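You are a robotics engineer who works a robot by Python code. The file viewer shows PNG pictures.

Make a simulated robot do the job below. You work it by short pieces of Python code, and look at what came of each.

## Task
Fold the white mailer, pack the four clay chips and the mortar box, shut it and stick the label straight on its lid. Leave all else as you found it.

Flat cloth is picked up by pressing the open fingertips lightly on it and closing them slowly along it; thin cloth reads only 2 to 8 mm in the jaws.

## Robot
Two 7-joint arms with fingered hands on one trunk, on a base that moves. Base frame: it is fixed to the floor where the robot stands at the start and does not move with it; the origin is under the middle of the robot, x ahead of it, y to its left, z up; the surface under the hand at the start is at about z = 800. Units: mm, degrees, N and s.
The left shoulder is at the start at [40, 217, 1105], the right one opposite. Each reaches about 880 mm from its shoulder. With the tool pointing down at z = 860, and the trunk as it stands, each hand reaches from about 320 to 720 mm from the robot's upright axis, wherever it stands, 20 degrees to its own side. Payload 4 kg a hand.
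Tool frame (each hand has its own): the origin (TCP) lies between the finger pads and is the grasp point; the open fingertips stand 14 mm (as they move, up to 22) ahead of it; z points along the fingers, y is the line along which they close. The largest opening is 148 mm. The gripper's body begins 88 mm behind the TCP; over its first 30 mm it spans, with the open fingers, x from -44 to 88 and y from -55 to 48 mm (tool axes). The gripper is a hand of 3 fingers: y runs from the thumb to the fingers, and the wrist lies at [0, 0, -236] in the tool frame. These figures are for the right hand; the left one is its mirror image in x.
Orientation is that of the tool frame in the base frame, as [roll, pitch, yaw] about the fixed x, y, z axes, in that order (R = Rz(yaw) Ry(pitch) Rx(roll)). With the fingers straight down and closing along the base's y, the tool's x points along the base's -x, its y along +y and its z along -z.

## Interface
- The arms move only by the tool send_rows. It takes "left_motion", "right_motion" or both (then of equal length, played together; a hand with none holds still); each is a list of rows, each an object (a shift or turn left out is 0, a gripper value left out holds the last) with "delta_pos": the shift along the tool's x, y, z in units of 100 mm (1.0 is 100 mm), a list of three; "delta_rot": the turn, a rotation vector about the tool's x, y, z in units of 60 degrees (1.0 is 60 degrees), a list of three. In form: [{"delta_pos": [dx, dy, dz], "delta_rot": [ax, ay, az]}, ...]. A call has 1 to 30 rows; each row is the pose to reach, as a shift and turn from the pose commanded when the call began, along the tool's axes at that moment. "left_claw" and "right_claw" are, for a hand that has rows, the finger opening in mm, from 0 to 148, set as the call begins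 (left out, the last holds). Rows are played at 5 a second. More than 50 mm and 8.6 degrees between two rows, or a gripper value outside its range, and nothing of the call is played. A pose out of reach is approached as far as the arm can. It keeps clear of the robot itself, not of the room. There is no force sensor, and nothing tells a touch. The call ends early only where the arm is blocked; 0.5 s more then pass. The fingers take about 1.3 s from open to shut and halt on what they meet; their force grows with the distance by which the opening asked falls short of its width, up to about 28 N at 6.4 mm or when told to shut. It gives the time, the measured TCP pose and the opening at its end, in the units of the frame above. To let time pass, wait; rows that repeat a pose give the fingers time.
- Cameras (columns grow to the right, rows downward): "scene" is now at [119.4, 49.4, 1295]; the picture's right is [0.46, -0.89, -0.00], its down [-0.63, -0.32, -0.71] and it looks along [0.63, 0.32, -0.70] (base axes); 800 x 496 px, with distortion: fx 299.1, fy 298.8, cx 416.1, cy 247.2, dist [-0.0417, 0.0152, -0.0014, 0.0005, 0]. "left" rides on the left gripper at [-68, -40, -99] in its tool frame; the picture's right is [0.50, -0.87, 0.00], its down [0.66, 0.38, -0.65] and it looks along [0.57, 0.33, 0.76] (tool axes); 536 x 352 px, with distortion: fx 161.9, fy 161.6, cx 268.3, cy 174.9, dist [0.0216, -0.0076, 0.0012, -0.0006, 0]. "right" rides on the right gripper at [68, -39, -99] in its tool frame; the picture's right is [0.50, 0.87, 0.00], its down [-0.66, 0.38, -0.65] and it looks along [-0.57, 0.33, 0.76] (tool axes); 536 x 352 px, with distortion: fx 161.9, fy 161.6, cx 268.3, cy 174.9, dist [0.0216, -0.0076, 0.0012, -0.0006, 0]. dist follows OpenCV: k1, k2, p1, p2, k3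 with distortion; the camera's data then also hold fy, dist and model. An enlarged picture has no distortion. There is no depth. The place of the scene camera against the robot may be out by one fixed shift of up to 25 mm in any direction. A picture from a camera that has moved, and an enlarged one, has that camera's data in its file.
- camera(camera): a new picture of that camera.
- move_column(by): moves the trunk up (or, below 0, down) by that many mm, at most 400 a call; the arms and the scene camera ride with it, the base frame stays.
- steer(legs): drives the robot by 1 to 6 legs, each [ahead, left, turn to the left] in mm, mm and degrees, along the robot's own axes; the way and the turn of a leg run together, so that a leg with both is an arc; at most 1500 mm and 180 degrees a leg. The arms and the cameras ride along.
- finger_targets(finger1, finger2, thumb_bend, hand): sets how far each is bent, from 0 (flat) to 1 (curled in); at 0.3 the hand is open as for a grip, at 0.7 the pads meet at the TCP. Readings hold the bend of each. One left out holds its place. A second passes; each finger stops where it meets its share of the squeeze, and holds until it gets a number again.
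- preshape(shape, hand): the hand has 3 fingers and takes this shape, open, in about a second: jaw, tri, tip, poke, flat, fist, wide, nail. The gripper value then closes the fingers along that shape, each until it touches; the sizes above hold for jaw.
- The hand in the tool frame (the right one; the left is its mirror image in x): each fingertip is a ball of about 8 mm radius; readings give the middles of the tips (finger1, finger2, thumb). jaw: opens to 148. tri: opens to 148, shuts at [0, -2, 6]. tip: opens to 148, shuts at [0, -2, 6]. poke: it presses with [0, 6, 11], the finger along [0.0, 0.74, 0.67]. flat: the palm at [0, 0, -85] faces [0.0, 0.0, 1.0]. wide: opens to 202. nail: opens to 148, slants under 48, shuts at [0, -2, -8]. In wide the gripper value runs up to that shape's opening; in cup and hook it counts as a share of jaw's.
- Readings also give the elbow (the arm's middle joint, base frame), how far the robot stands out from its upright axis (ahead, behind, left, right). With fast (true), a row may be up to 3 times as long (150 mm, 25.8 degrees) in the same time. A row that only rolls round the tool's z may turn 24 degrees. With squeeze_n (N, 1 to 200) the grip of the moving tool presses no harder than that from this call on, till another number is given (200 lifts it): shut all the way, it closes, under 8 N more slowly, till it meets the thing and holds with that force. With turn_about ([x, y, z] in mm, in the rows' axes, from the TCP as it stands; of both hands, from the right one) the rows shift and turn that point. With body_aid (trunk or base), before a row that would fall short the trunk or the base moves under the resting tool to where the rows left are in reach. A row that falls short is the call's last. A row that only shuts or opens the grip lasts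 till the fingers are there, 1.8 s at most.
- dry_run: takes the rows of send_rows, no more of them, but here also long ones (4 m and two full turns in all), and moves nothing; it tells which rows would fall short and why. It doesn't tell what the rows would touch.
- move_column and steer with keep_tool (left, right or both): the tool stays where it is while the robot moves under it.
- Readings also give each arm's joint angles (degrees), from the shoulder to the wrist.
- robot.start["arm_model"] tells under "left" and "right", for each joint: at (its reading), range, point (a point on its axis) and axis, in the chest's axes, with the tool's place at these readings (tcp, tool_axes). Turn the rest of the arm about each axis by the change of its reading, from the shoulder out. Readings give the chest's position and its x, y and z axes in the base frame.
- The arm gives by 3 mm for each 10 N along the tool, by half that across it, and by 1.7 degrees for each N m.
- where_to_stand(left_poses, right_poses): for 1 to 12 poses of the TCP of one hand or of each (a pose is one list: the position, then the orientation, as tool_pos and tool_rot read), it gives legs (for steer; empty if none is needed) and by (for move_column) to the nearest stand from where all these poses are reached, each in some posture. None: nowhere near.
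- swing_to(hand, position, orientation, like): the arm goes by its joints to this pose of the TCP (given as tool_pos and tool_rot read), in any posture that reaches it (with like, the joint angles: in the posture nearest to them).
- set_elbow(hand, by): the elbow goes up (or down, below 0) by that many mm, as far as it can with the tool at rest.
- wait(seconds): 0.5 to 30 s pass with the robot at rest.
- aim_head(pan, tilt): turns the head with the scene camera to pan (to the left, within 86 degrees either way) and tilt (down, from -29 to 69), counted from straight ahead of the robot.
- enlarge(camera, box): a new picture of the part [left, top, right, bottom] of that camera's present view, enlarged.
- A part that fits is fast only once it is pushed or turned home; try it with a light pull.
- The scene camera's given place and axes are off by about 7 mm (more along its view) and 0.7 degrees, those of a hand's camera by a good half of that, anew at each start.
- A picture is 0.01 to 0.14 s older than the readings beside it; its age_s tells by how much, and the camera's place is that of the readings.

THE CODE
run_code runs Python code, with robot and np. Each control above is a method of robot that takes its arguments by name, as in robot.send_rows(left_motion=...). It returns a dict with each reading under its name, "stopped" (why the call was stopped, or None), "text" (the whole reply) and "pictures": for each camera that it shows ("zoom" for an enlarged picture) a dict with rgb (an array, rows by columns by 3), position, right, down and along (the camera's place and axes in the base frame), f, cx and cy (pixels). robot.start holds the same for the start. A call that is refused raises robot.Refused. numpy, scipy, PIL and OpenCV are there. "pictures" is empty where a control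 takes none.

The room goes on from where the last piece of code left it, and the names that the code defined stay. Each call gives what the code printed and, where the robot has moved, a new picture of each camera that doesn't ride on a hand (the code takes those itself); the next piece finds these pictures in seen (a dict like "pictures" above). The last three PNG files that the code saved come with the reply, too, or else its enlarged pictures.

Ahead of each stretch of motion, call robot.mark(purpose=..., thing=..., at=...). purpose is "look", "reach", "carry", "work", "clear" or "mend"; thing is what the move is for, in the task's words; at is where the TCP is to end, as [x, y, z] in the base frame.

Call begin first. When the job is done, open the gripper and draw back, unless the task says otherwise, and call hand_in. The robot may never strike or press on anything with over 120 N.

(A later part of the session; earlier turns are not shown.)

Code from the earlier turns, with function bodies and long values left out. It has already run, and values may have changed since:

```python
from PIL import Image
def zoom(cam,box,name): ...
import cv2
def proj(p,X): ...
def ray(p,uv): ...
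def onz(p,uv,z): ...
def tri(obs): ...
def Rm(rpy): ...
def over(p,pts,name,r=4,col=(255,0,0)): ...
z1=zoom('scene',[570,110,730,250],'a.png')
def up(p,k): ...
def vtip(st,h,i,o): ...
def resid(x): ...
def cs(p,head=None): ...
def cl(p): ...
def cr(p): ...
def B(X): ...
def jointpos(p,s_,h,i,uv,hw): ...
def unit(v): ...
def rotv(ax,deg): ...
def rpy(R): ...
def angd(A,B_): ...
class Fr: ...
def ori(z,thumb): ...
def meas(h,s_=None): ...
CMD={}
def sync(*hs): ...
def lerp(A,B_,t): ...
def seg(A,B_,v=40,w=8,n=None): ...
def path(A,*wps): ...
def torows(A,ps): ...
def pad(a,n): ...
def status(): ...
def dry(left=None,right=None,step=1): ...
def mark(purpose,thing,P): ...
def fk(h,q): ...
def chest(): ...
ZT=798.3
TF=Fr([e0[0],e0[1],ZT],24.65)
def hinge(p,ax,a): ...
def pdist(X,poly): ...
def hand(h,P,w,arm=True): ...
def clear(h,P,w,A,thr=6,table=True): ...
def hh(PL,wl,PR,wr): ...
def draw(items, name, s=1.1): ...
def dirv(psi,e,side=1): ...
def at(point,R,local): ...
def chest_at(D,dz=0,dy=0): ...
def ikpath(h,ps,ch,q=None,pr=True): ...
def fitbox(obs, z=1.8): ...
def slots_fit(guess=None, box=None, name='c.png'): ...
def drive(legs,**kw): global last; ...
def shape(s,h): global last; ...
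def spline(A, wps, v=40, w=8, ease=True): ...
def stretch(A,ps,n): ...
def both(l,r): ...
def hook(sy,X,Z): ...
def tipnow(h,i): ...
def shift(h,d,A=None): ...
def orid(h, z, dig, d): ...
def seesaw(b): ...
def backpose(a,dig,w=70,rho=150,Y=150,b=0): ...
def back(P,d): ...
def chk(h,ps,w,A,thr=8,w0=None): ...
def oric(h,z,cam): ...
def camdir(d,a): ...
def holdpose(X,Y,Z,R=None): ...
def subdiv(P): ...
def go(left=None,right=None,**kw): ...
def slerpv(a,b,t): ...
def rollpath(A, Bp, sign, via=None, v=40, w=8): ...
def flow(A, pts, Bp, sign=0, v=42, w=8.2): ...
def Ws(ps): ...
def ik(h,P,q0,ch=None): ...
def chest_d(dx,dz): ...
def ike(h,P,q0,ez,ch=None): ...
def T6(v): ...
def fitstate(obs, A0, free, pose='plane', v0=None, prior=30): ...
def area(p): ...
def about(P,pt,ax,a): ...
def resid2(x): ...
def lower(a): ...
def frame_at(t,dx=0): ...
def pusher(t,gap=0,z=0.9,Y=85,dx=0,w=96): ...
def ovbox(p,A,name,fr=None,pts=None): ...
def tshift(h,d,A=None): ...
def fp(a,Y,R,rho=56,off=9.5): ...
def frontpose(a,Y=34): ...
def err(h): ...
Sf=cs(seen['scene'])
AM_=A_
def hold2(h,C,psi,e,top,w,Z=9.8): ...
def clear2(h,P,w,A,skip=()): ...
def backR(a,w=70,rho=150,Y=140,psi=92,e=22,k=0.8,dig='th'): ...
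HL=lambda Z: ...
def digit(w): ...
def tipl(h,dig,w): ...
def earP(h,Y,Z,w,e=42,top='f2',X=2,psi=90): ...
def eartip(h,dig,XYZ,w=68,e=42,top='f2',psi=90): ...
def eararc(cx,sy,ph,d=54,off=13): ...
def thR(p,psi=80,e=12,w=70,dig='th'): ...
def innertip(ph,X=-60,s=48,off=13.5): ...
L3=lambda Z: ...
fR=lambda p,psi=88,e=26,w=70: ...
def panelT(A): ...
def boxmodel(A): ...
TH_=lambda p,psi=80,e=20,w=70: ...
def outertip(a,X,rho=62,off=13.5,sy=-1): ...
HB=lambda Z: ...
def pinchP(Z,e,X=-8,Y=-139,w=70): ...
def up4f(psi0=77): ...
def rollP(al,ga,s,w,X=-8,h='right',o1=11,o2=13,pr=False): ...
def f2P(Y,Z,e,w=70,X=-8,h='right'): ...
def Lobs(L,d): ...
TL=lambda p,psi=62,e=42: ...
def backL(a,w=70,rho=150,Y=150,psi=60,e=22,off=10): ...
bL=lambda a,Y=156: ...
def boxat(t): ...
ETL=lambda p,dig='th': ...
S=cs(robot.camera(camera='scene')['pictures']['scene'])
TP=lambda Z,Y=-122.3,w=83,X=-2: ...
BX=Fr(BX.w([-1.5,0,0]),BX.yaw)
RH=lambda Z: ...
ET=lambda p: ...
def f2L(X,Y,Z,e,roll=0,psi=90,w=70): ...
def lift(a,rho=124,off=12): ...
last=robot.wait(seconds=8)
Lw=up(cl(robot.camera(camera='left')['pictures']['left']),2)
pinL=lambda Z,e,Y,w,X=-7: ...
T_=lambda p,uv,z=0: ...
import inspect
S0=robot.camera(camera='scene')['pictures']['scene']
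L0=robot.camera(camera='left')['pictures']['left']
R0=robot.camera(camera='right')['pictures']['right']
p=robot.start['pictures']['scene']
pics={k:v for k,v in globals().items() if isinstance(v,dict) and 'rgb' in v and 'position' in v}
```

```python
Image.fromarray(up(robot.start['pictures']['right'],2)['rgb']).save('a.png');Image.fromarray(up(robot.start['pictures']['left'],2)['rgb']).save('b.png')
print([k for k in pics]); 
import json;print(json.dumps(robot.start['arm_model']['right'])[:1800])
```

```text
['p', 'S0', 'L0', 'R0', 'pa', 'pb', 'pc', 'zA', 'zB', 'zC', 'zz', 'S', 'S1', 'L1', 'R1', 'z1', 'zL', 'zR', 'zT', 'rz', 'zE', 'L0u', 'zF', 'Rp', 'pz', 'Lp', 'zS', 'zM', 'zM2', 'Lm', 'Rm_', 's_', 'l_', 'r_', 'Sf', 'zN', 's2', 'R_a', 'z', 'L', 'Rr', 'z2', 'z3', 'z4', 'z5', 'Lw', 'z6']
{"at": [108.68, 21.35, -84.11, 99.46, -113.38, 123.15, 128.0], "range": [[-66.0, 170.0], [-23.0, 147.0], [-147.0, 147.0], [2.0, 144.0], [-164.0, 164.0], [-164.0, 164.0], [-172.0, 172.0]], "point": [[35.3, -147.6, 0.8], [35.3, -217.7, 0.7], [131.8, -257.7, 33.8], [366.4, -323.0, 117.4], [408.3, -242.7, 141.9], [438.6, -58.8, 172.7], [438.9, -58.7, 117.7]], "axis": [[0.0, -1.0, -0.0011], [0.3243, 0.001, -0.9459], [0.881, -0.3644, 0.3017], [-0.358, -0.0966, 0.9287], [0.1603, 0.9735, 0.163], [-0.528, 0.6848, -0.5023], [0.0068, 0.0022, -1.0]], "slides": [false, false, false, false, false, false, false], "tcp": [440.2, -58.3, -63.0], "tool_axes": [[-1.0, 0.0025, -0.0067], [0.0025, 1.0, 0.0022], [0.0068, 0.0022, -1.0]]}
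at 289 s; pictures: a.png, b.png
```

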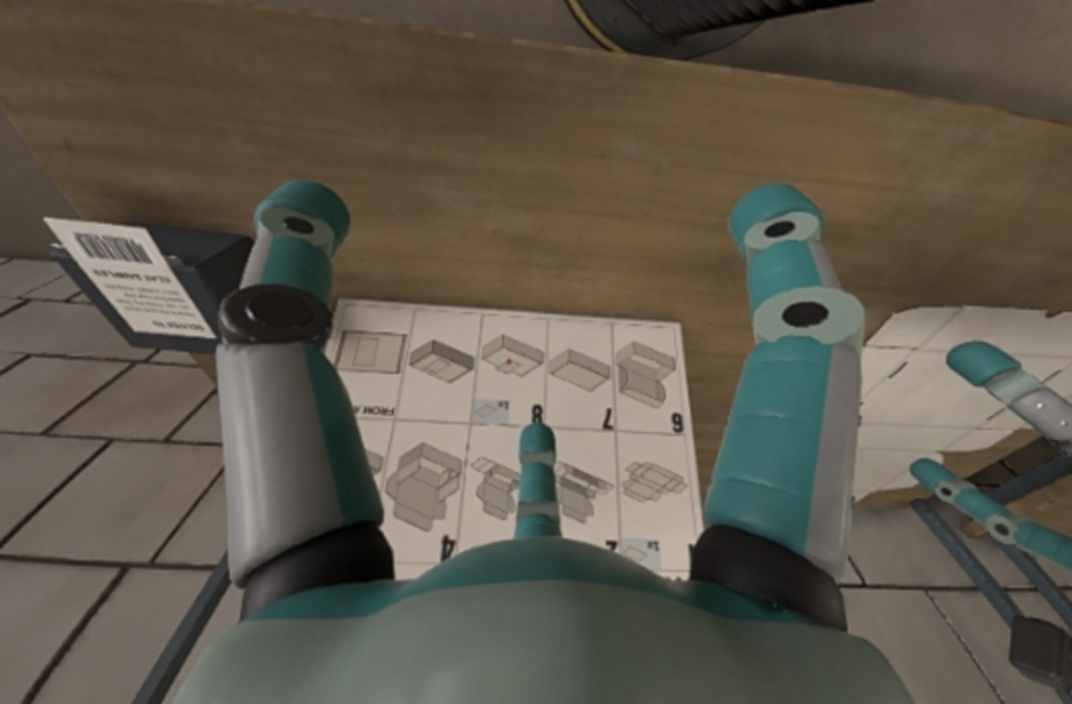

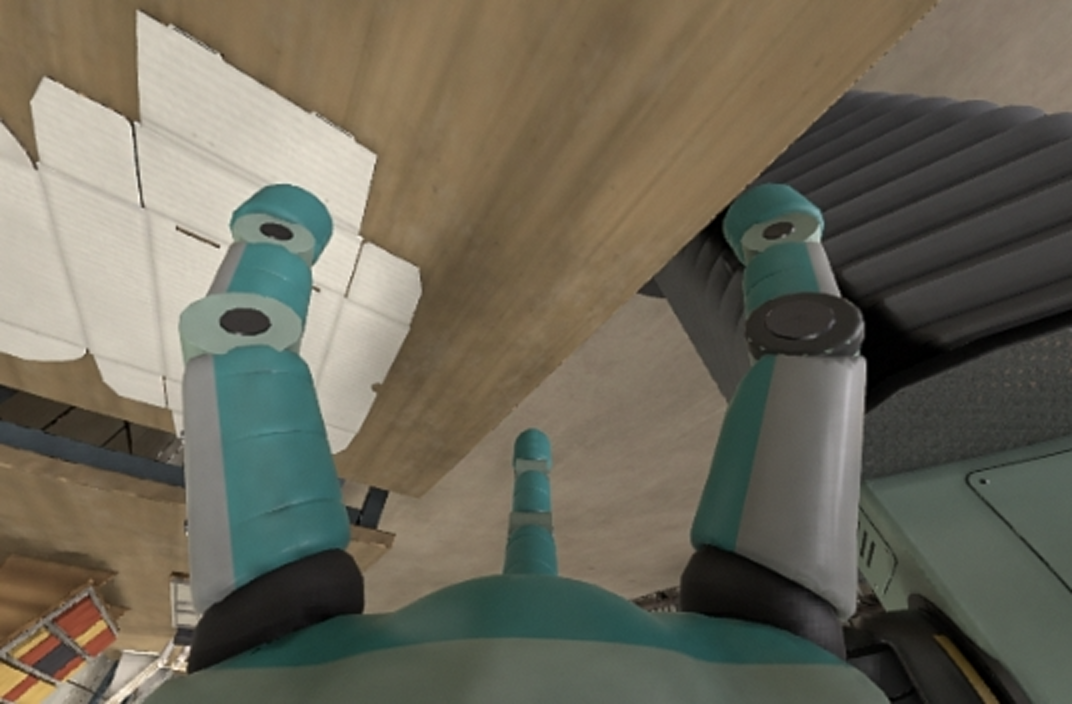

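```python
ps=robot.start['pictures']['scene'];pl=robot.start['pictures']['left']
# waist outline from the present scene picture on several assumed heights (robot frame)
rx,ry,rh=last['robot x, y, heading'];RF=Fr([rx,ry,0],rh)
uv=np.array([(463,990),(490,910),(527,838),(600,762),(686,738),(1010,738),(1090,760),(1168,838),(1205,910),(1235,990)])/2
for z in (850,900,950,1000):
    Q=RF.l(onz(cs(S0),uv,z));print(z,Q[:,:2].round().tolist(),np.linalg.norm(Q[:,:2],axis=1).round())
uv2=np.array([(612,990),(660,915),(715,857),(810,818),(885,835),(1180,990)])/2
for z in (850,900,950,1000):
    Q=onz(ps,uv2,z);print(z,Q[:,:2].round().tolist())
    print('   in left pic',(proj(pl,Q)*2).round().tolist())
```

```text
850 [[114.0, 220.0], [153.0, 218.0], [192.0, 207.0], [240.0, 170.0], [258.0, 112.0], [258.0, -119.0], [243.0, -173.0], [193.0, -212.0], [154.0, -222.0], [116.0, -224.0]] [248. 266. 283. 294. 281. 284. 298. 287. 270. 252.]
900 [[116.0, 196.0], [150.0, 194.0], [185.0, 184.0], [228.0, 151.0], [243.0, 100.0], [244.0, -105.0], [230.0, -152.0], [186.0, -187.0], [151.0, -196.0], [118.0, -198.0]] [228. 245. 261. 274. 263. 265. 276. 264. 247. 230.]
950 [[118.0, 172.0], [148.0, 170.0], [179.0, 162.0], [216.0, 133.0], [229.0, 88.0], [229.0, -91.0], [217.0, -132.0], [179.0, -162.0], [149.0, -170.0], [119.0, -172.0]] [208. 225. 241. 253. 245. 247. 254. 242. 226. 209.]
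1000 [[120.0, 147.0], [146.0, 146.0], [172.0, 139.0], [204.0, 114.0], [215.0, 76.0], [215.0, -76.0], [205.0, -112.0], [172.0, -137.0], [147.0, -144.0], [121.0, -145.0]] [190. 206. 221. 233. 228. 228. 233. 220. 205. 189.]
850 [[94.0, 181.0], [137.0, 180.0], [180.0, 168.0], [230.0, 124.0], [244.0, 73.0], [245.0, -114.0]]
   in left pic [[721.0, 386.0], [715.0, 362.0], [720.0, 329.0], [765.0, 266.0], [836.0, 221.0], [1145.0, 86.0]]
900 [[97.0, 167.0], [135.0, 165.0], [173.0, 155.0], [218.0, 115.0], [230.0, 71.0], [230.0, -96.0]]
   in left pic [[759.0, 417.0], [755.0, 394.0], [763.0, 364.0], [816.0, 306.0], [893.0, 264.0], [1179.0, 148.0]]
950 [[100.0, 152.0], [133.0, 151.0], [166.0, 141.0], [205.0, 107.0], [216.0, 68.0], [216.0, -77.0]]
   in left pic [[808.0, 457.0], [808.0, 437.0], [821.0, 410.0], [884.0, 358.0], [969.0, 321.0], [-20000.0, -20000.0]]
1000 [[103.0, 137.0], [131.0, 136.0], [159.0, 128.0], [193.0, 99.0], [202.0, 65.0], [202.0, -59.0]]
   in left pic [[876.0, 512.0], [881.0, 496.0], [901.0, 474.0], [977.0, 432.0], [1067.0, 401.0], [-20000.0, -20000.0]]
at 289 s; pictures: none, as the robot has not moved
```

```python
def axd(p,uv,c):
    o=np.array(p['position']);v=ray(p,uv)[0];t=-((o[:2]-c)@v[:2])/(v[:2]@v[:2]);X=o+t*v;return round(float(np.linalg.norm(X[:2]-c))),X.round()
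for uv in [(10,18),(130,20),(240,35),(330,62),(395,115),(405,195),(380,245),(300,330),(200,490),(140,580)]: print(uv,axd(L0,np.array(uv)/2,np.array([rx,ry])))
for uv in [(1060,100),(950,90),(850,95),(760,170),(655,275)]: print('start',uv,axd(pl,np.array(uv)/2,np.array([0,0])))
# sheet corners
Sc=cs(S0)
for nm,obs in dict(tl=[(Sc,(1082/2,113/2)),(cs(Sf,25.8),(1242/2,67/2)),(cs(ps,0),(904/2,279/2)),(cs(S,25.8),(1402/2,112/2))]).items():
    X,r=tri([(a,np.array(b)) for a,b in obs]);print(nm,TF.l(X).round(),np.round(r,1))
for z in (260,270,280): print(z,T_(Sc,(1082/2,113/2),z),T_(Sc,(1498/2,115/2),z))
z1c=cs(z1,25.8)
for uv in [(455,543),(692,960),(700,567),(416,367),(555,468),(645,437)]: print(uv,T_(z1c,np.array(uv)/2,0))
for h_ in (15,20,25): print(h_,[T_(z1c,np.array(uv)/2,h_)[:2].tolist() for uv in [(437,327),(530,297),(674,396),(578,428)]])
print(T_(cs(ps,0),(892/2,579/2)),T_(cs(ps,0),(1294/2,588/2)))
```

```text
(10, 18) (177, array([-291.,  264.,  622.]))
(130, 20) (174, array([-290.,  261.,  492.]))
(240, 35) (162, array([-286.,  249.,  299.]))
(330, 62) (122, array([-271.,  210.,    0.]))
(395, 115) (19, array([-175.,  108., -308.]))
(405, 195) (188, array([-7., 77., 87.]))
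(380, 245) (215, array([ 22.,  83., 368.]))
(300, 330) (204, array([ 10.,  80., 659.]))
(200, 490) (227, array([ 34.,  87., 888.]))
(140, 580) (231, array([ 39.,  89., 959.]))
start (1060, 100) (248, array([ 211., -131.,  777.]))
start (950, 90) (247, array([ 210., -131.,  677.]))
start (850, 95) (236, array([ 196., -130.,  536.]))
start (760, 170) (114, array([ 75., -86., 367.]))
start (655, 275) (169, array([-22., 168., 408.]))
tl [ 419. -449.  266.] [12.3 13.7 12.7 10.5]
260 [ 405. -453.  260.] [ 412. -882.  260.]
270 [ 375. -442.  270.] [ 382. -853.  270.]
280 [ 345. -432.  280.] [ 352. -824.  280.]
(455, 543) [ 438. -451.    0.]
(692, 960) [ 245. -451.    0.]
(700, 567) [ 427. -533.    0.]
(416, 367) [ 543. -474.    0.]
(555, 468) [ 482. -504.    0.]
(645, 437) [ 501. -545.    0.]
15 [[548.0, -477.0], [569.0, -521.0], [506.0, -550.0], [486.0, -506.0]]
20 [[541.0, -472.0], [561.0, -515.0], [499.0, -544.0], [479.0, -501.0]]
25 [[533.0, -467.0], [554.0, -510.0], [492.0, -538.0], [472.0, -495.0]]
[ 246. -451.    0.] [ 251. -878.    0.]
at 289 s; pictures: none, as the robot has not moved
```

```python
im=np.clip((L0['rgb'].astype(float)/255)**0.45*255,0,255).astype(np.uint8);q=dict(L0);q['rgb']=im;q=up(q,3)
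# rings of radius 180/220/250 about the robot axis at table height, and the base ring
im=np.ascontiguousarray(q['rgb'])
for r,z,col in ((180,780,(255,0,0)),(220,780,(0,255,0)),(250,780,(0,0,255)),(276,200,(255,255,0))):
    a=np.radians(np.arange(0,360,3));uv=proj(q,np.c_[rx+r*np.cos(a),ry+r*np.sin(a),0*a+z])
    for u in uv:
        if abs(u).max()<4000: cv2.circle(im,(int(u[0]),int(u[1])),2,col,-1)
Image.fromarray(im).save('a.png')
im=np.clip((pl['rgb'].astype(float)/255)**0.55*255,0,255).astype(np.uint8);q=dict(pl);q['rgb']=im;q=up(q,3);im=np.ascontiguousarray(q['rgb'])
for r,z,col in ((180,780,(255,0,0)),(220,780,(0,255,0)),(250,780,(0,0,255)),(276,200,(255,255,0))):
    a=np.radians(np.arange(0,360,3));uv=proj(q,np.c_[r*np.cos(a),r*np.sin(a),0*a+z])
    for u in uv:
        if abs(u).max()<4000: cv2.circle(im,(int(u[0]),int(u[1])),2,col,-1)
Image.fromarray(im).save('b.png')
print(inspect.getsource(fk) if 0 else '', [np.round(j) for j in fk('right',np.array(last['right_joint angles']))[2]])
```

```text
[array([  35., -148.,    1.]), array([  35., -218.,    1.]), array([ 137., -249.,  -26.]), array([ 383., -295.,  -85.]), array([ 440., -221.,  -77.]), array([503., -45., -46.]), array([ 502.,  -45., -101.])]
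at 289 s; pictures: a.png, b.png
```

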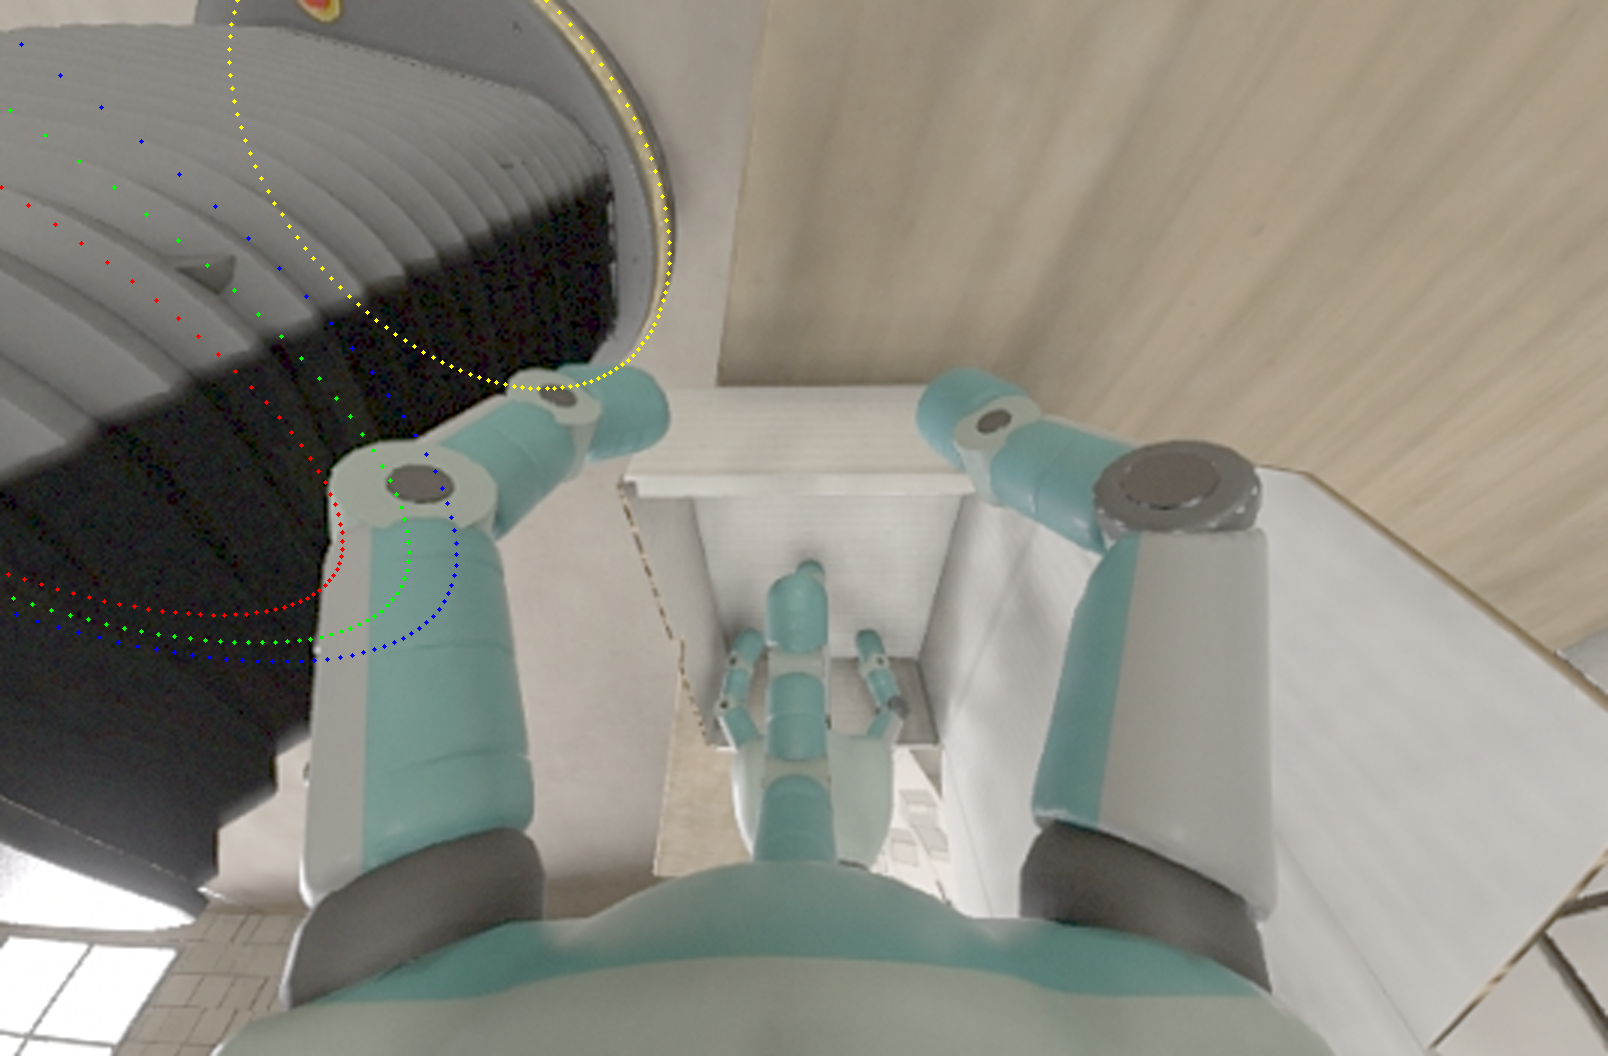

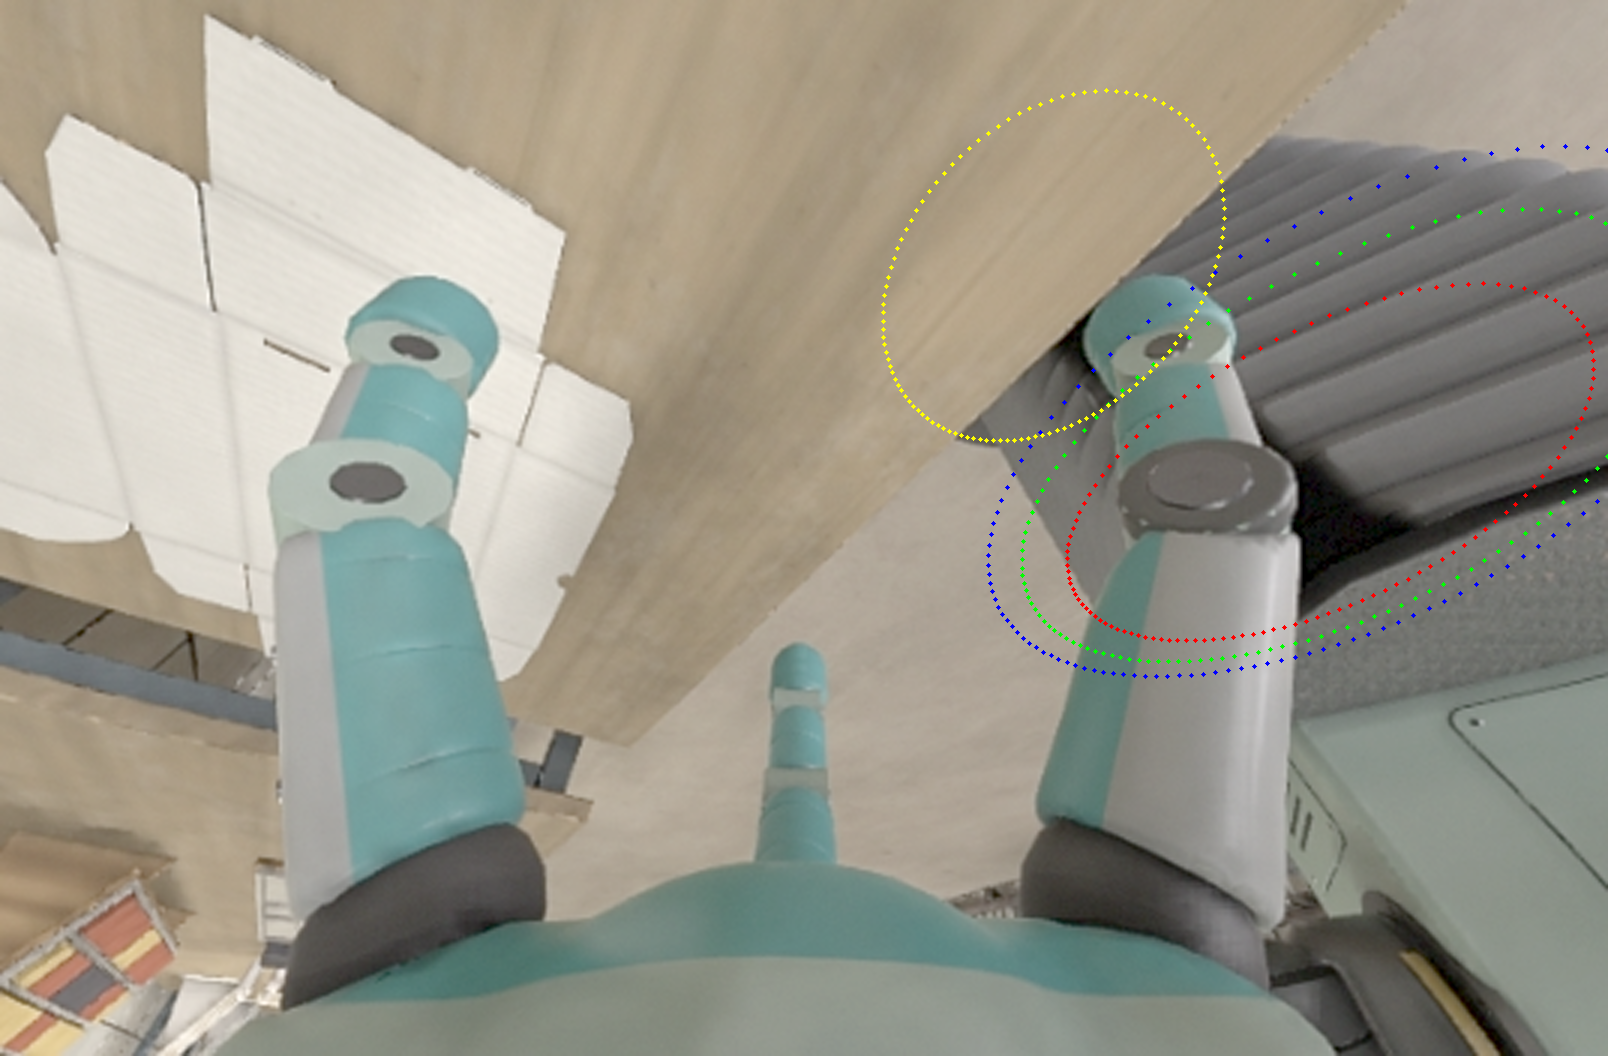

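```python
for k,v in pics.items():
    uv=proj(v,TF.w([[600,-500,550],[600,-500,750],[650,200,700],[650,-1000,700],[400,-1500,-300]]))
    H,W=v['rgb'].shape[:2]
    ins=[int(0<u[0]<W and 0<u[1]<H) for u in uv]
    if any(ins[:4]): print(k,v['rgb'].shape[:2],TF.l(np.array(v['position'])).round(),ins,uv.round().tolist())
```

```text
Lw (704, 1072) [-94.  92.  45.] [1, 1, 0, 1, 1] [[547.0, 457.0], [513.0, 502.0], [693.0, 867.0], [492.0, 397.0], [530.0, 140.0]]
at 289 s; pictures: none, as the robot has not moved
```

```python
over(Lw,TF.w([[715,-500,550],[715,-500,750],[715,-1080,700],[400,-1500,-300],[715,-200,500],[715,-200,700],[715,100,500]]),'a.png')
```

```text
at 289 s; pictures: a.png
```

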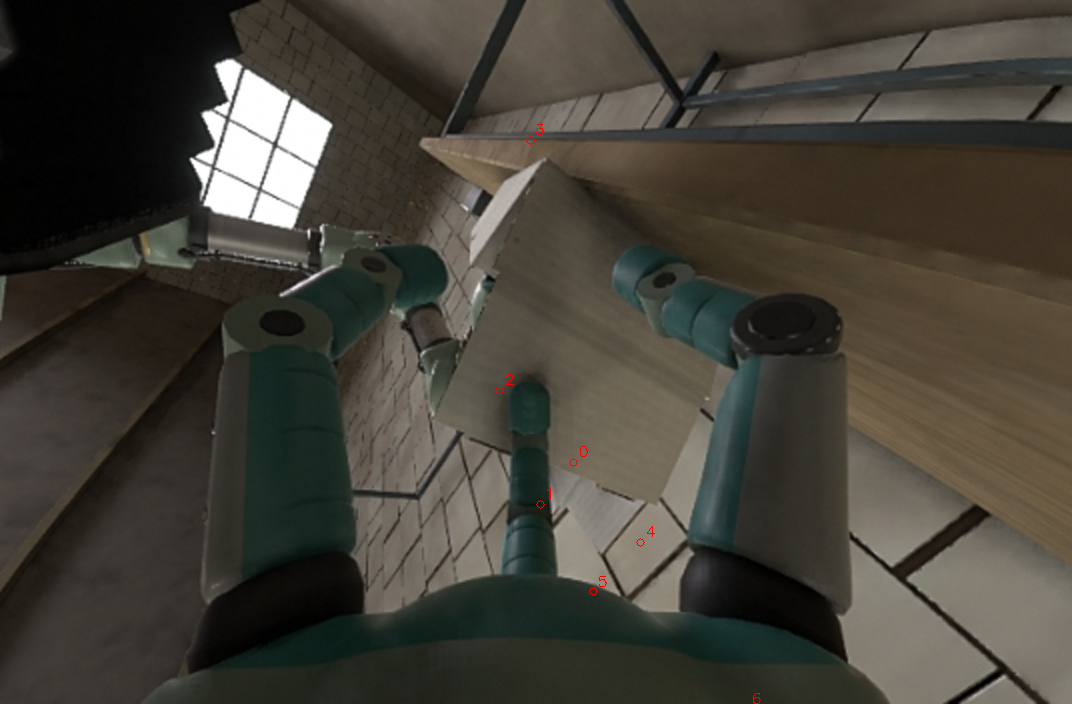

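```python
def stand(ax,ay,psi,dz):
    R=Rm([0,0,TF.yaw+psi]);o=TF.w([ax,ay,0]);return (np.r_[o[:2]+(R@[3,2,0])[:2],1103.1+dz],R)
SHEET=np.array([(245,-451,0),(245,-878,0),(408,-878,262),(408,-451,262)],float)
STRUT=np.array([(427,-533,0),(427,-796,0),(360,-796,185),(360,-533,185)],float)
def armS(h,q,ch):
    a,b,J=fk(h,q);J=[TF.l(ch[0]+ch[1]@j) for j in J];S=[];N=[]
    for nm,A_,B_,ra,rb,n in (('upper',J[1],J[3],60,62,9),('fore1',J[3],J[4],62,50,4),('fore2',J[4],J[5]+(J[4]-J[5])*.5,42,38,4),('fore3',J[5]+(J[4]-J[5])*.45,J[5],48,56,5)):
        for t in np.linspace(0,1,n): S.append([*(A_+(B_-A_)*t),ra+(rb-ra)*t]);N.append(nm)
    return np.array(S),np.array(N),J
def obst(h,P,w,q,ch,polys):
    S,N=hand(h,TF.L(P),w);S2,N2,J=armS(h,q,ch);S=np.r_[S,S2];N=np.r_[N,N2];o={}
    for n,poly in polys.items():
        d=pdist(S[:,:3],poly)-S[:,3];i=d.argmin();o[n]=(str(N[i]),round(float(d[i])))
    return o,J
def zt(tilt,az):  # tool z pointing down, the wrist leaning toward azimuth az (TF) by tilt
    t,a=np.radians([tilt,az]);return -np.array([np.sin(t)*np.cos(a),np.sin(t)*np.sin(a),np.cos(t)])
def hz(az): a=np.radians(az);return np.array([np.cos(a),np.sin(a),0])
q0=np.array(last['right_joint angles'])
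for st in [(-270,-450,45,230),(-250,-450,60,230),(-235,-450,70,230),(-215,-500,85,230),(-250,-450,60,150)]:
    ch=stand(*st);print(st,'shoulder',TF.l(ch[0]+ch[1]@[35,-218,0]).round())
    for c,tilt in (((520,-520),0),((520,-520),-10),((520,-700),0)):
        P=TF.W((np.array([*c,16.]),ori(zt(tilt,180),hz(205))))
        for ez in (450,560):
            q,e=ike('right',P,[90,50,-30,40,119,-80,-49],ez,ch);o,J=obst('right',P,80,q,ch,{'sheet':SHEET})
            print('  ',c,tilt,q.round(),round(e,1),'elb',J[3].round(),o)
```

```text
(-270, -450, 45, 230) shoulder [ -90. -576.  535.]
   (520, -520) 0 [ 55.  39. -61.  11.  99. -72.   7.] 20.3 elb [ 239. -545.  378.] {'sheet': ('fore3', -18)}
   (520, -520) 0 [ 55.  39. -61.  11.  99. -72.   7.] 20.3 elb [ 239. -545.  378.] {'sheet': ('fore3', -18)}
   (520, -520) -10 [ 56.  40. -63.  11. 104. -78.   8.] 45.5 elb [ 241. -547.  382.] {'sheet': ('fore3', -10)}
   (520, -520) -10 [ 56.  40. -63.  11. 104. -78.   8.] 45.5 elb [ 241. -547.  382.] {'sheet': ('fore3', -10)}
   (520, -700) 0 [ 45.  53. -55.  11. 107. -70. -10.] 26.7 elb [ 234. -642.  378.] {'sheet': ('fore3', -22)}
   (520, -700) 0 [ 45.  53. -55.  11. 106. -70. -10.] 26.7 elb [ 234. -642.  378.] {'sheet': ('fore3', -22)}
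(-250, -450, 60, 230) shoulder [ -44. -525.  535.]
   (520, -520) 0 [  56.   65. -117.   36.  151.  -55.    6.] 0.0 elb [ 303. -560.  423.] {'sheet': ('fore3', 21)}
   (520, -520) 0 [  62.   63. -134.   36.  164.  -52.    0.] 0.2 elb [ 306. -549.  430.] {'sheet': ('fore3', 24)}
   (520, -520) -10 [ 42.  55. -55.  11. 116. -84.   6.] 15.8 elb [ 286. -522.  376.] {'sheet': ('fore2', 11)}
   (520, -520) -10 [ 42.  55. -57.  11. 119. -83.   6.] 15.8 elb [ 286. -522.  376.] {'sheet': ('fore2', 12)}
   (520, -700) 0 [ 16.  64. -32.  11. 119. -73. -15.] 6.4 elb [ 271. -623.  376.] {'sheet': ('fore3', -7)}
   (520, -700) 0 [ 16.  64. -33.  11. 120. -72. -15.] 6.4 elb [ 271. -623.  376.] {'sheet': ('fore3', -7)}
(-235, -450, 70, 230) shoulder [ -19. -488.  535.]
   (520, -520) 0 [ 23.  79. -82.  50. 141. -48.   9.] 0.0 elb [ 327. -570.  448.] {'sheet': ('fore3', 31)}
   (520, -520) 0 [  55.   77. -130.   50.  164.  -42.   -4.] 0.1 elb [ 336. -540.  461.] {'sheet': ('fore3', 35)}
   (520, -520) -10 [ 23.  63. -46.  11. 129. -85.   3.] 1.5 elb [ 309. -507.  373.] {'sheet': ('fore2', 21)}
   (520, -520) -10 [ 24.  64. -58.  13. 139. -83.   2.] 1.5 elb [ 309. -510.  375.] {'sheet': ('fore2', 24)}
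   (520, -700) 0 [-16.  70. -45.  18. 164. -65. -23.] 0.2 elb [ 290. -620.  389.] {'sheet': ('fore3', 9)}
   (520, -700) 0 [-17.  70. -44.  19. 164. -64. -23.] 0.6 elb [ 290. -622.  392.] {'sheet': ('fore3', 10)}
(-215, -500, 85, 230) shoulder [   3. -481.  535.]
   (520, -520) 0 [  1.  62.  84.   2.  29. -85.  -5.] 36.3 elb [ 338. -504.  389.] {'sheet': ('fore1', 9)}
   (520, -520) 0 [  1.  62.  87.   2.  26. -85.  -5.] 36.3 elb [ 338. -505.  389.] {'sheet': ('fore1', 9)}
   (520, -520) -10 [  1.  62.  83.   2.  31. -91.  -2.] 10.3 elb [ 340. -502.  391.] {'sheet': ('fore1', 13)}
   (520, -520) -10 [  2.  62.  86.   2.  28. -91.  -2.] 10.3 elb [ 339. -504.  392.] {'sheet': ('fore1', 13)}
   (520, -700) 0 [-64.  63.  -4.  37. 164. -51. -23.] 0.0 elb [ 315. -643.  434.] {'sheet': ('fore3', 25)}
   (520, -700) 0 [-64.  63.  -4.  38. 164. -51. -23.] 0.1 elb [ 315. -644.  434.] {'sheet': ('fore3', 25)}
(-250, -450, 60, 150) shoulder [ -44. -525.  455.]
   (520, -520) 0 [  85.   74. -138.   55.  141.  -57.   17.] 0.1 elb [ 313. -598.  423.] {'sheet': ('fore3', 23)}
   (520, -520) 0 [  89.   73. -147.   55.  146.  -54.   14.] 0.1 elb [ 316. -590.  429.] {'sheet': ('fore3', 25)}
   (520, -520) -10 [  67.   65. -125.   28.  164.  -81.    8.] 0.1 elb [ 312. -549.  372.] {'sheet': ('fore2', 29)}
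   (520, -520) -10 [  68.   65. -125.   28.  164.  -81.    8.] 0.3 elb [ 312. -550.  373.] {'sheet': ('fore2', 30)}
   (520, -700) 0 [  46.   85. -108.   41.  159.  -60.  -11.] 0.1 elb [ 288. -671.  405.] {'sheet': ('fore3', 13)}
   (520, -700) 0 [  60.   84. -126.   41.  164.  -59.  -14.] 0.2 elb [ 291. -666.  409.] {'sheet': ('fore3', 15)}
at 289 s; pictures: none, as the robot has not moved
```

```python
psc=cs(ps,0)
print('foot',T_(Sc,(1247/2,760/2),-798),T_(psc,(1207/2,955/2),-798),T_(cs(Sf,25.8),(1320/2,697/2),-798),T_(cs(S,25.8),(1403/2,757/2),-798))
print('left foot',T_(Sc,(620/2,750/2),-798),T_(cs(Sf,25.8),(728/2,692/2),-798))
print('right edge',T_(psc,(1562/2,648/2)),T_(psc,(1598/2,683/2)),T_(Sc,(1450/2,292/2)),T_(Sc,(1497/2,337/2)))
pr=robot.start['pictures']['right']
print('right edge (hand cam)',T_(pr,(2/2,112/2)),T_(pr,(55/2,212/2)),T_(pr,(205/2,375/2)))
print('post',tri([(Sc,np.array((1470/2,110/2))),(psc,np.array((1350/2,283/2)))]))
za=zoom('scene',[640,0,800,248],'a.png');zb=zoom('scene',[560,270,800,420],'b.png')
```

```text
foot [   53. -1059.  -798.] [   51. -1058.  -798.] [   89. -1053.  -798.] [   89. -1056.  -798.]
left foot [  49.  238. -798.] [  77.  257. -798.]
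right edge [  188. -1103.     0.] [  151. -1104.     0.] [  504. -1106.     0.] [  397. -1101.     0.]
right edge (hand cam) [   78. -1101.     0.] [  165. -1122.     0.] [  394. -1102.     0.]
post (array([ 914.94, -144.2 , 1036.45]), [6.667493749804535, 6.667493749804671])
at 289 s; pictures: a.png, b.png
```

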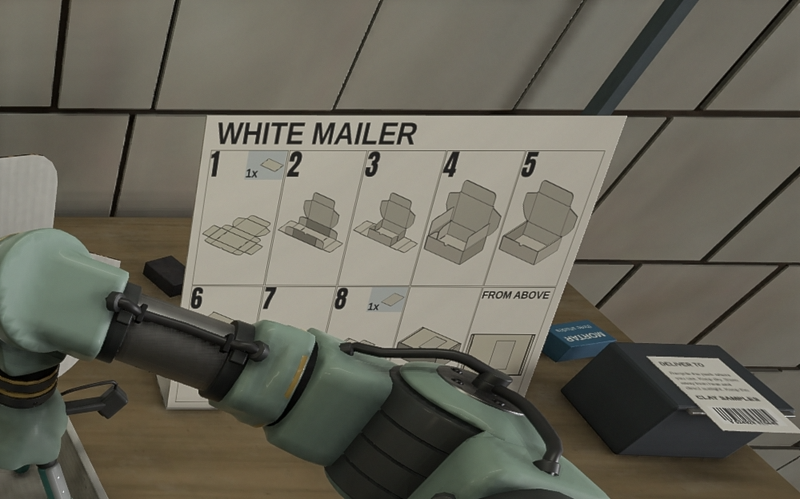

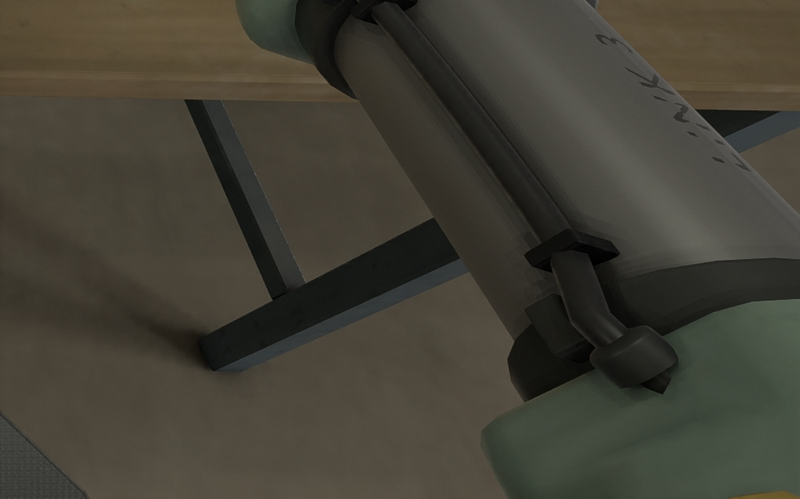

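```python
A0=dict(AM_);print({k:(round(v,1) if np.isscalar(v) else '') for k,v in A0.items()})
Pr=BX.L(CMD['right']);Pl=CMD['left']
print(Pr[0].round(1),Pr[1].round(2),[ (Pr[1]@tipl('right',d,83)).round() for d in ('th','f1','f2')])
R1=rotv([0,0,1],30)@ori([0,0,-1],-Pr[1][:,1])
p1=spline(CMD['right'],[BX.W((np.array([-6,-50,32.]),ori([0,0,-1],-Pr[1][:,1]))),BX.W((np.array([-10,36,33.]),R1))],v=25,w=8)
A_=p1[-1];B_=tshift(A_,[68,0,0]) if 'h' not in inspect.signature(tshift).parameters else (A_[0]+TF.R@[68,0,0],A_[1])
p2=seg(A_,B_,v=12)
RF=Fr([*last['robot x, y, heading'][:2],ZT],last['robot x, y, heading'][2])
PLt=(RF.w([400,245,215]),Pl[1]);pl1=spline(Pl,[PLt],v=35)
chk('right',p1,83,A0,thr=15);print(clear('right',BX.L(p2[0]),83,A0,15))
print(len(p1),len(p2),len(pl1),TF.l(PLt[0]).round())
for i in range(len(p1)): print(i,hh(BX.L(pl1[min(i,len(pl1)-1)]),70,BX.L(p1[i]),83))
dry(left=pl1,right=p1+p2);ikpath('right',p1+p2,chest())
```

```text
{'B': 86, 'lid': 2, 'F': 86, 'FR': 90, 'BR': 90, 'iR': 180, 'oR': 90, 'sR': 90, 'FL': 90, 'BL': 90, 'oL': 90, 'iL': 180, 'sL': 90}
[ -6.  -55.3  12. ] [[-0.5  -0.87  0.  ]
 [-0.87  0.5   0.  ]
 [-0.    0.   -1.  ]] [array([ 43., -25.,  -6.]), array([-43., -25.,  -6.]), array([-0., 50., -6.])]
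right 5 rows {'F': ('f1p', 12.7, 0)}
{'B': ('thp', 8.4), 'lid': ('thp', 8.1)}
5 6 4 [-21.  32. 215.]
0 ('f2p', 'wrist', 118.4)
1 ('f2p', 'wrist', 122.9)
2 ('f2p', 'wrist', 122.6)
3 ('f2p', 'wrist', 118.3)
4 ('f2p', 'wrist', 94.0)
every row is in reach
left fingertips at the last pose, as now bent (base frame): [[20.0, 506.0, 1006.0], [91.0, 478.0, 1009.0], [80.0, 553.0, 1006.0]]
right fingertips at the last pose, as now bent (base frame): [[295.0, 346.0, 824.0], [242.0, 413.0, 824.0], [327.0, 426.0, 825.0]]
    0 [  76.   16.  -76.   90.  120. -124.  -49.] 0.0 elbow [-174. -268.  227.]
    2 [  75.   11.  -74.   88.  120. -127.  -61.] 0.0 elbow [-164. -240.  220.]
    5 [  74.    3.  -73.   82.  118. -130.  -71.] 0.0 elbow [-153. -193.  214.]
    8 [  74.    1.  -70.   72.  115. -130.  -79.] 0.0 elbow [-150. -178.  215.]
    10 [  74.   -1.  -68.   65.  112. -129.  -86.] 0.0 elbow [-148. -165.  219.]
at 289 s; pictures: scene
```

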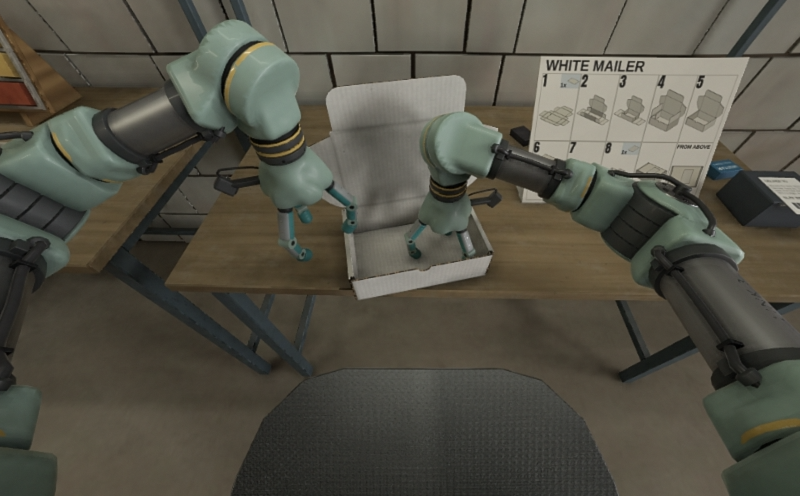

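```python
p1=spline(CMD['right'],[BX.W((np.array([-6,-48,27.]),ori([0,0,-1],-Pr[1][:,1]))),BX.W((np.array([-8,36,27.]),R1))],v=25,w=8)
A_=p1[-1];B_=(A_[0]+TF.R@[66,0,0],A_[1]);p2=seg(A_,B_,v=12)
mark('work','slide the mailer back from the table edge',B_)
go(left=pl1,right=p1+p2);status()
```

```text
left box [-47.4 249.3 215.6] err [1.3 0.4 0.6] rot err 0.1 open 70.5 q [  98.   52.  -69.  119. -126.  139.   60.] elb [-109.  509.  349.]
right box [56.1 17.3 25.6] err [-0.1 -3.3 -1.4] rot err 0.1 open 83.5 q [  74.   -0.  -68.   68.  112. -129.  -84.] elb [-147. -171.  214.]
left box [-47.4 249.3 215.6] err [1.3 0.4 0.6] rot err 0.1 open 70.5 q [  98.   52.  -69.  119. -126.  139.   60.] elb [-109.  509.  349.]
right box [56.1 17.3 25.6] err [-0.1 -3.3 -1.4] rot err 0.1 open 83.5 q [  74.   -0.  -68.   68.  112. -129.  -84.] elb [-147. -171.  214.]
at 292 s; pictures: scene
```

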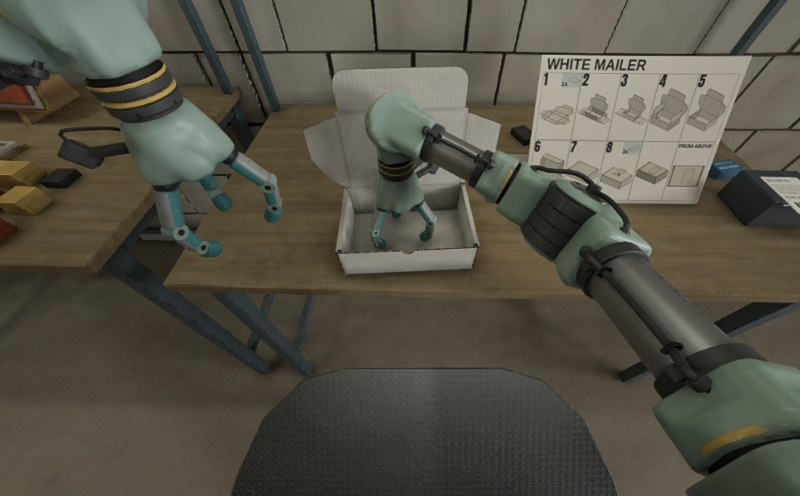

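```python
WALL=np.array([(760,-2000,-300),(760,0,-300),(760,0,900),(760,-2000,900)],float)
POST=np.array([(685,-1100,0),(685,-1060,0),(685,-1060,900),(685,-1100,900)],float)
PO={'sheet':SHEET,'strut':STRUT,'wall':WALL,'post':POST}
for st in [(400,-1370,150,0),(400,-1370,150,100),(420,-1370,135,60),(380,-1380,120,60)]:
    ch=stand(*st);print(st,'shoulder',TF.l(ch[0]+ch[1]@[35,-218,0]).round())
    for c,tilt,az in (((520,-510),7,-70),((520,-700),0,0),((520,-850),0,0)):
        P=TF.W((np.array([*c,16.]),ori(zt(tilt,az),hz(25))))
        for qi in ([60,50,-70,60,119,-110,-49],[60,50,-70,60,-113,110,100]):
            q,e=ik('right',P,qi,ch);o,J=obst('right',P,80,q,ch,PO)
            print('  ',c,tilt,q.round(),round(e,1),'elb',J[3].round(),{k:v[1] for k,v in o.items()},o['sheet'][0])
```

```text
(400, -1370, 150, 0) shoulder [  475. -1164.   305.]
   (520, -510) 7 [ 62.  79. -63.  35. 116. -94. -72.] 0.0 elb [ 572. -812.  273.] {'sheet': 66, 'strut': 66, 'wall': 125, 'post': 114} fore3
   (520, -510) 7 [  65.   79.  -69.   35. -118.   93.   52.] 0.0 elb [ 572. -812.  275.] {'sheet': 66, 'strut': 66, 'wall': 125, 'post': 114} fore3
   (520, -700) 0 [ 63. 106. -83.  99. 119. -84. -39.] 0.0 elb [ 710. -885.  341.] {'sheet': 56, 'strut': 43, 'wall': -13, 'post': 33} fore3
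   (520, -700) 0 [  65.  106.  -84.   99. -110.   84.   93.] 0.0 elb [ 710. -885.  339.] {'sheet': 56, 'strut': 43, 'wall': -13, 'post': 32} fore3
   (520, -850) 0 [ 67. 118. -91. 133. 106. -80. -16.] 0.0 elb [ 761. -941.  361.] {'sheet': 56, 'strut': 47, 'wall': -62, 'post': -15} fore3
   (520, -850) 0 [  71.  118.  -93.  133. -121.   83.  117.] 0.0 elb [ 764. -943.  352.] {'sheet': 56, 'strut': 47, 'wall': -59, 'post': -17} fore3
(400, -1370, 150, 100) shoulder [  475. -1164.   405.]
   (520, -510) 7 [ 53.  66. -52.  11. 109. -83. -91.] 1.6 elb [ 506. -810.  317.] {'sheet': 49, 'strut': 66, 'wall': 145, 'post': 139} upper
   (520, -510) 7 [  55.   66.  -66.   11. -105.   81.   43.] 1.7 elb [ 506. -810.  317.] {'sheet': 50, 'strut': 66, 'wall': 145, 'post': 139} upper
   (520, -700) 0 [ 53.  99. -92.  93. 111. -61. -46.] 0.0 elb [ 677. -859.  420.] {'sheet': 56, 'strut': 43, 'wall': 20, 'post': 58} fore3
   (520, -700) 0 [  55.   99.  -93.   93. -102.   61.  101.] 0.0 elb [ 677. -859.  419.] {'sheet': 56, 'strut': 43, 'wall': 20, 'post': 57} fore3
   (520, -850) 0 [  61.  108. -107.  126.   83.  -58.  -14.] 0.0 elb [ 722. -896.  439.] {'sheet': 56, 'strut': 47, 'wall': -25, 'post': 22} fore3
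   (520, -850) 0 [  59.  108. -105.  126. -128.   58.  135.] 0.0 elb [ 720. -894.  442.] {'sheet': 56, 'strut': 47, 'wall': -23, 'post': 24} fore3
(420, -1370, 135, 60) shoulder [  546. -1190.   365.]
   (520, -510) 7 [ 72.  47. -51.  11.  90. -87. -83.] 11.8 elb [ 537. -830.  300.] {'sheet': 66, 'strut': 66, 'wall': 145, 'post': 80} fore3
   (520, -510) 7 [  75.   47.  -83.   11. -110.   83.   49.] 11.8 elb [ 537. -830.  300.] {'sheet': 66, 'strut': 66, 'wall': 145, 'post': 80} fore3
   (520, -700) 0 [ 55.  78. -69.  89. 111. -93. -31.] 0.0 elb [ 728. -876.  315.] {'sheet': 56, 'strut': 43, 'wall': -30, 'post': -7} fore3
   (520, -700) 0 [  57.   78.  -70.   89. -124.   92.   93.] 0.0 elb [ 727. -876.  316.] {'sheet': 56, 'strut': 43, 'wall': -30, 'post': -6} fore3
   (520, -850) 0 [ 52.  88. -76. 125. 100. -85.  -6.] 0.0 elb [ 777. -907.  346.] {'sheet': 56, 'strut': 47, 'wall': -51, 'post': -35} fore3
   (520, -850) 0 [  52.   88.  -76.  125. -130.   85.  124.] 0.0 elb [ 777. -907.  346.] {'sheet': 56, 'strut': 47, 'wall': -51, 'post': -35} fore3
(380, -1380, 120, 60) shoulder [  548. -1239.   365.]
   (520, -510) 7 [ 76.  32. -70.  11.  97. -77. -86.] 44.2 elb [ 538. -879.  299.] {'sheet': 67, 'strut': 66, 'wall': 145, 'post': 79} fore3
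   (520, -510) 7 [  77.   33.  -79.   11. -117.   76.   52.] 44.3 elb [ 538. -879.  299.] {'sheet': 67, 'strut': 66, 'wall': 145, 'post': 79} fore3
   (520, -700) 0 [  64.   57.  -68.   74.  109. -104.  -37.] 0.0 elb [ 696. -916.  277.] {'sheet': 56, 'strut': 43, 'wall': 1, 'post': -12} fore3
   (520, -700) 0 [  69.   58.  -76.   74. -130.   99.   80.] 0.0 elb [ 697. -912.  292.] {'sheet': 56, 'strut': 43, 'wall': 0, 'post': -11} fore3
   (520, -850) 0 [  56.   71.  -70.  114.  106. -100.  -12.] 0.0 elb [ 774. -960.  292.] {'sheet': 56, 'strut': 47, 'wall': -49, 'post': -58} fore3
   (520, -850) 0 [  57.   71.  -71.  114. -135.  100.  107.] 0.0 elb [ 774. -960.  294.] {'sheet': 56, 'strut': 47, 'wall': -49, 'post': -58} fore3
at 292 s; pictures: none, as the robot has not moved
```

```python
Pr=CMD['right'];BXo=BX;BX=Fr(TF.w([140,-192,0]),TF.yaw+3)
PRt=(RF.w([420,-130,240]),rotv([0,0,1],0)@Pr[1])
p=spline(Pr,[(Pr[0]+TF.R@[-8,-3,35],Pr[1]),(Pr[0]+TF.R@[-22,-20,110],Pr[1]),PRt],v=42)
chk('right',p,83,A0,thr=20);dry(right=p);ikpath('right',p,chest())
mark('clear','lift the hand out of the mailer',PRt)
go(right=p)
Sb=robot.camera(camera='scene')['pictures']['scene'];zb=zoom('scene',[280,40,540,300],'b.png')
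robot.mark(purpose='look',thing='the way to the clay chips behind the sheet',at=[float(a) for a in PRt[0].round(1)])
last=robot.aim_head(pan=-55,tilt=42)
```

```text
right 9 rows {}
every row is in reach
right fingertips at the last pose, as now bent (base frame): [[252.0, 132.0, 1031.0], [199.0, 199.0, 1031.0], [285.0, 212.0, 1031.0]]
    0 [  78.    1.  -70.   70.  119. -131.  -80.] 0.0 elbow [-163. -204.  241.]
    2 [  88.    4.  -73.   75.  133. -134.  -73.] 0.0 elbow [-157. -228.  299.]
    4 [  95.   12.  -76.   86.  144. -134.  -68.] 0.0 elbow [-165. -277.  348.]
    6 [ 101.   22.  -77.   98.  152. -133.  -64.] 0.0 elbow [-186. -337.  380.]
    8 [ 105.   33.  -77.  110.  158. -133.  -63.] 0.0 elbow [-219. -399.  394.]
left box [-147.1  232.5  215.3] err [1.5 0.5 0.3] rot err 0.1 open 70.5 q [  98.   52.  -69.  119. -126.  139.   60.] elb [-255.  476.  350.]
right box [-141.4 -146.6  238. ] err [-0.6 -3.1 -2. ] rot err 0.2 open 83.4 q [ 106.   34.  -78.  111.  158. -130.  -64.] elb [-225. -402.  401.]
at 296 s; pictures: scene, b.png
```

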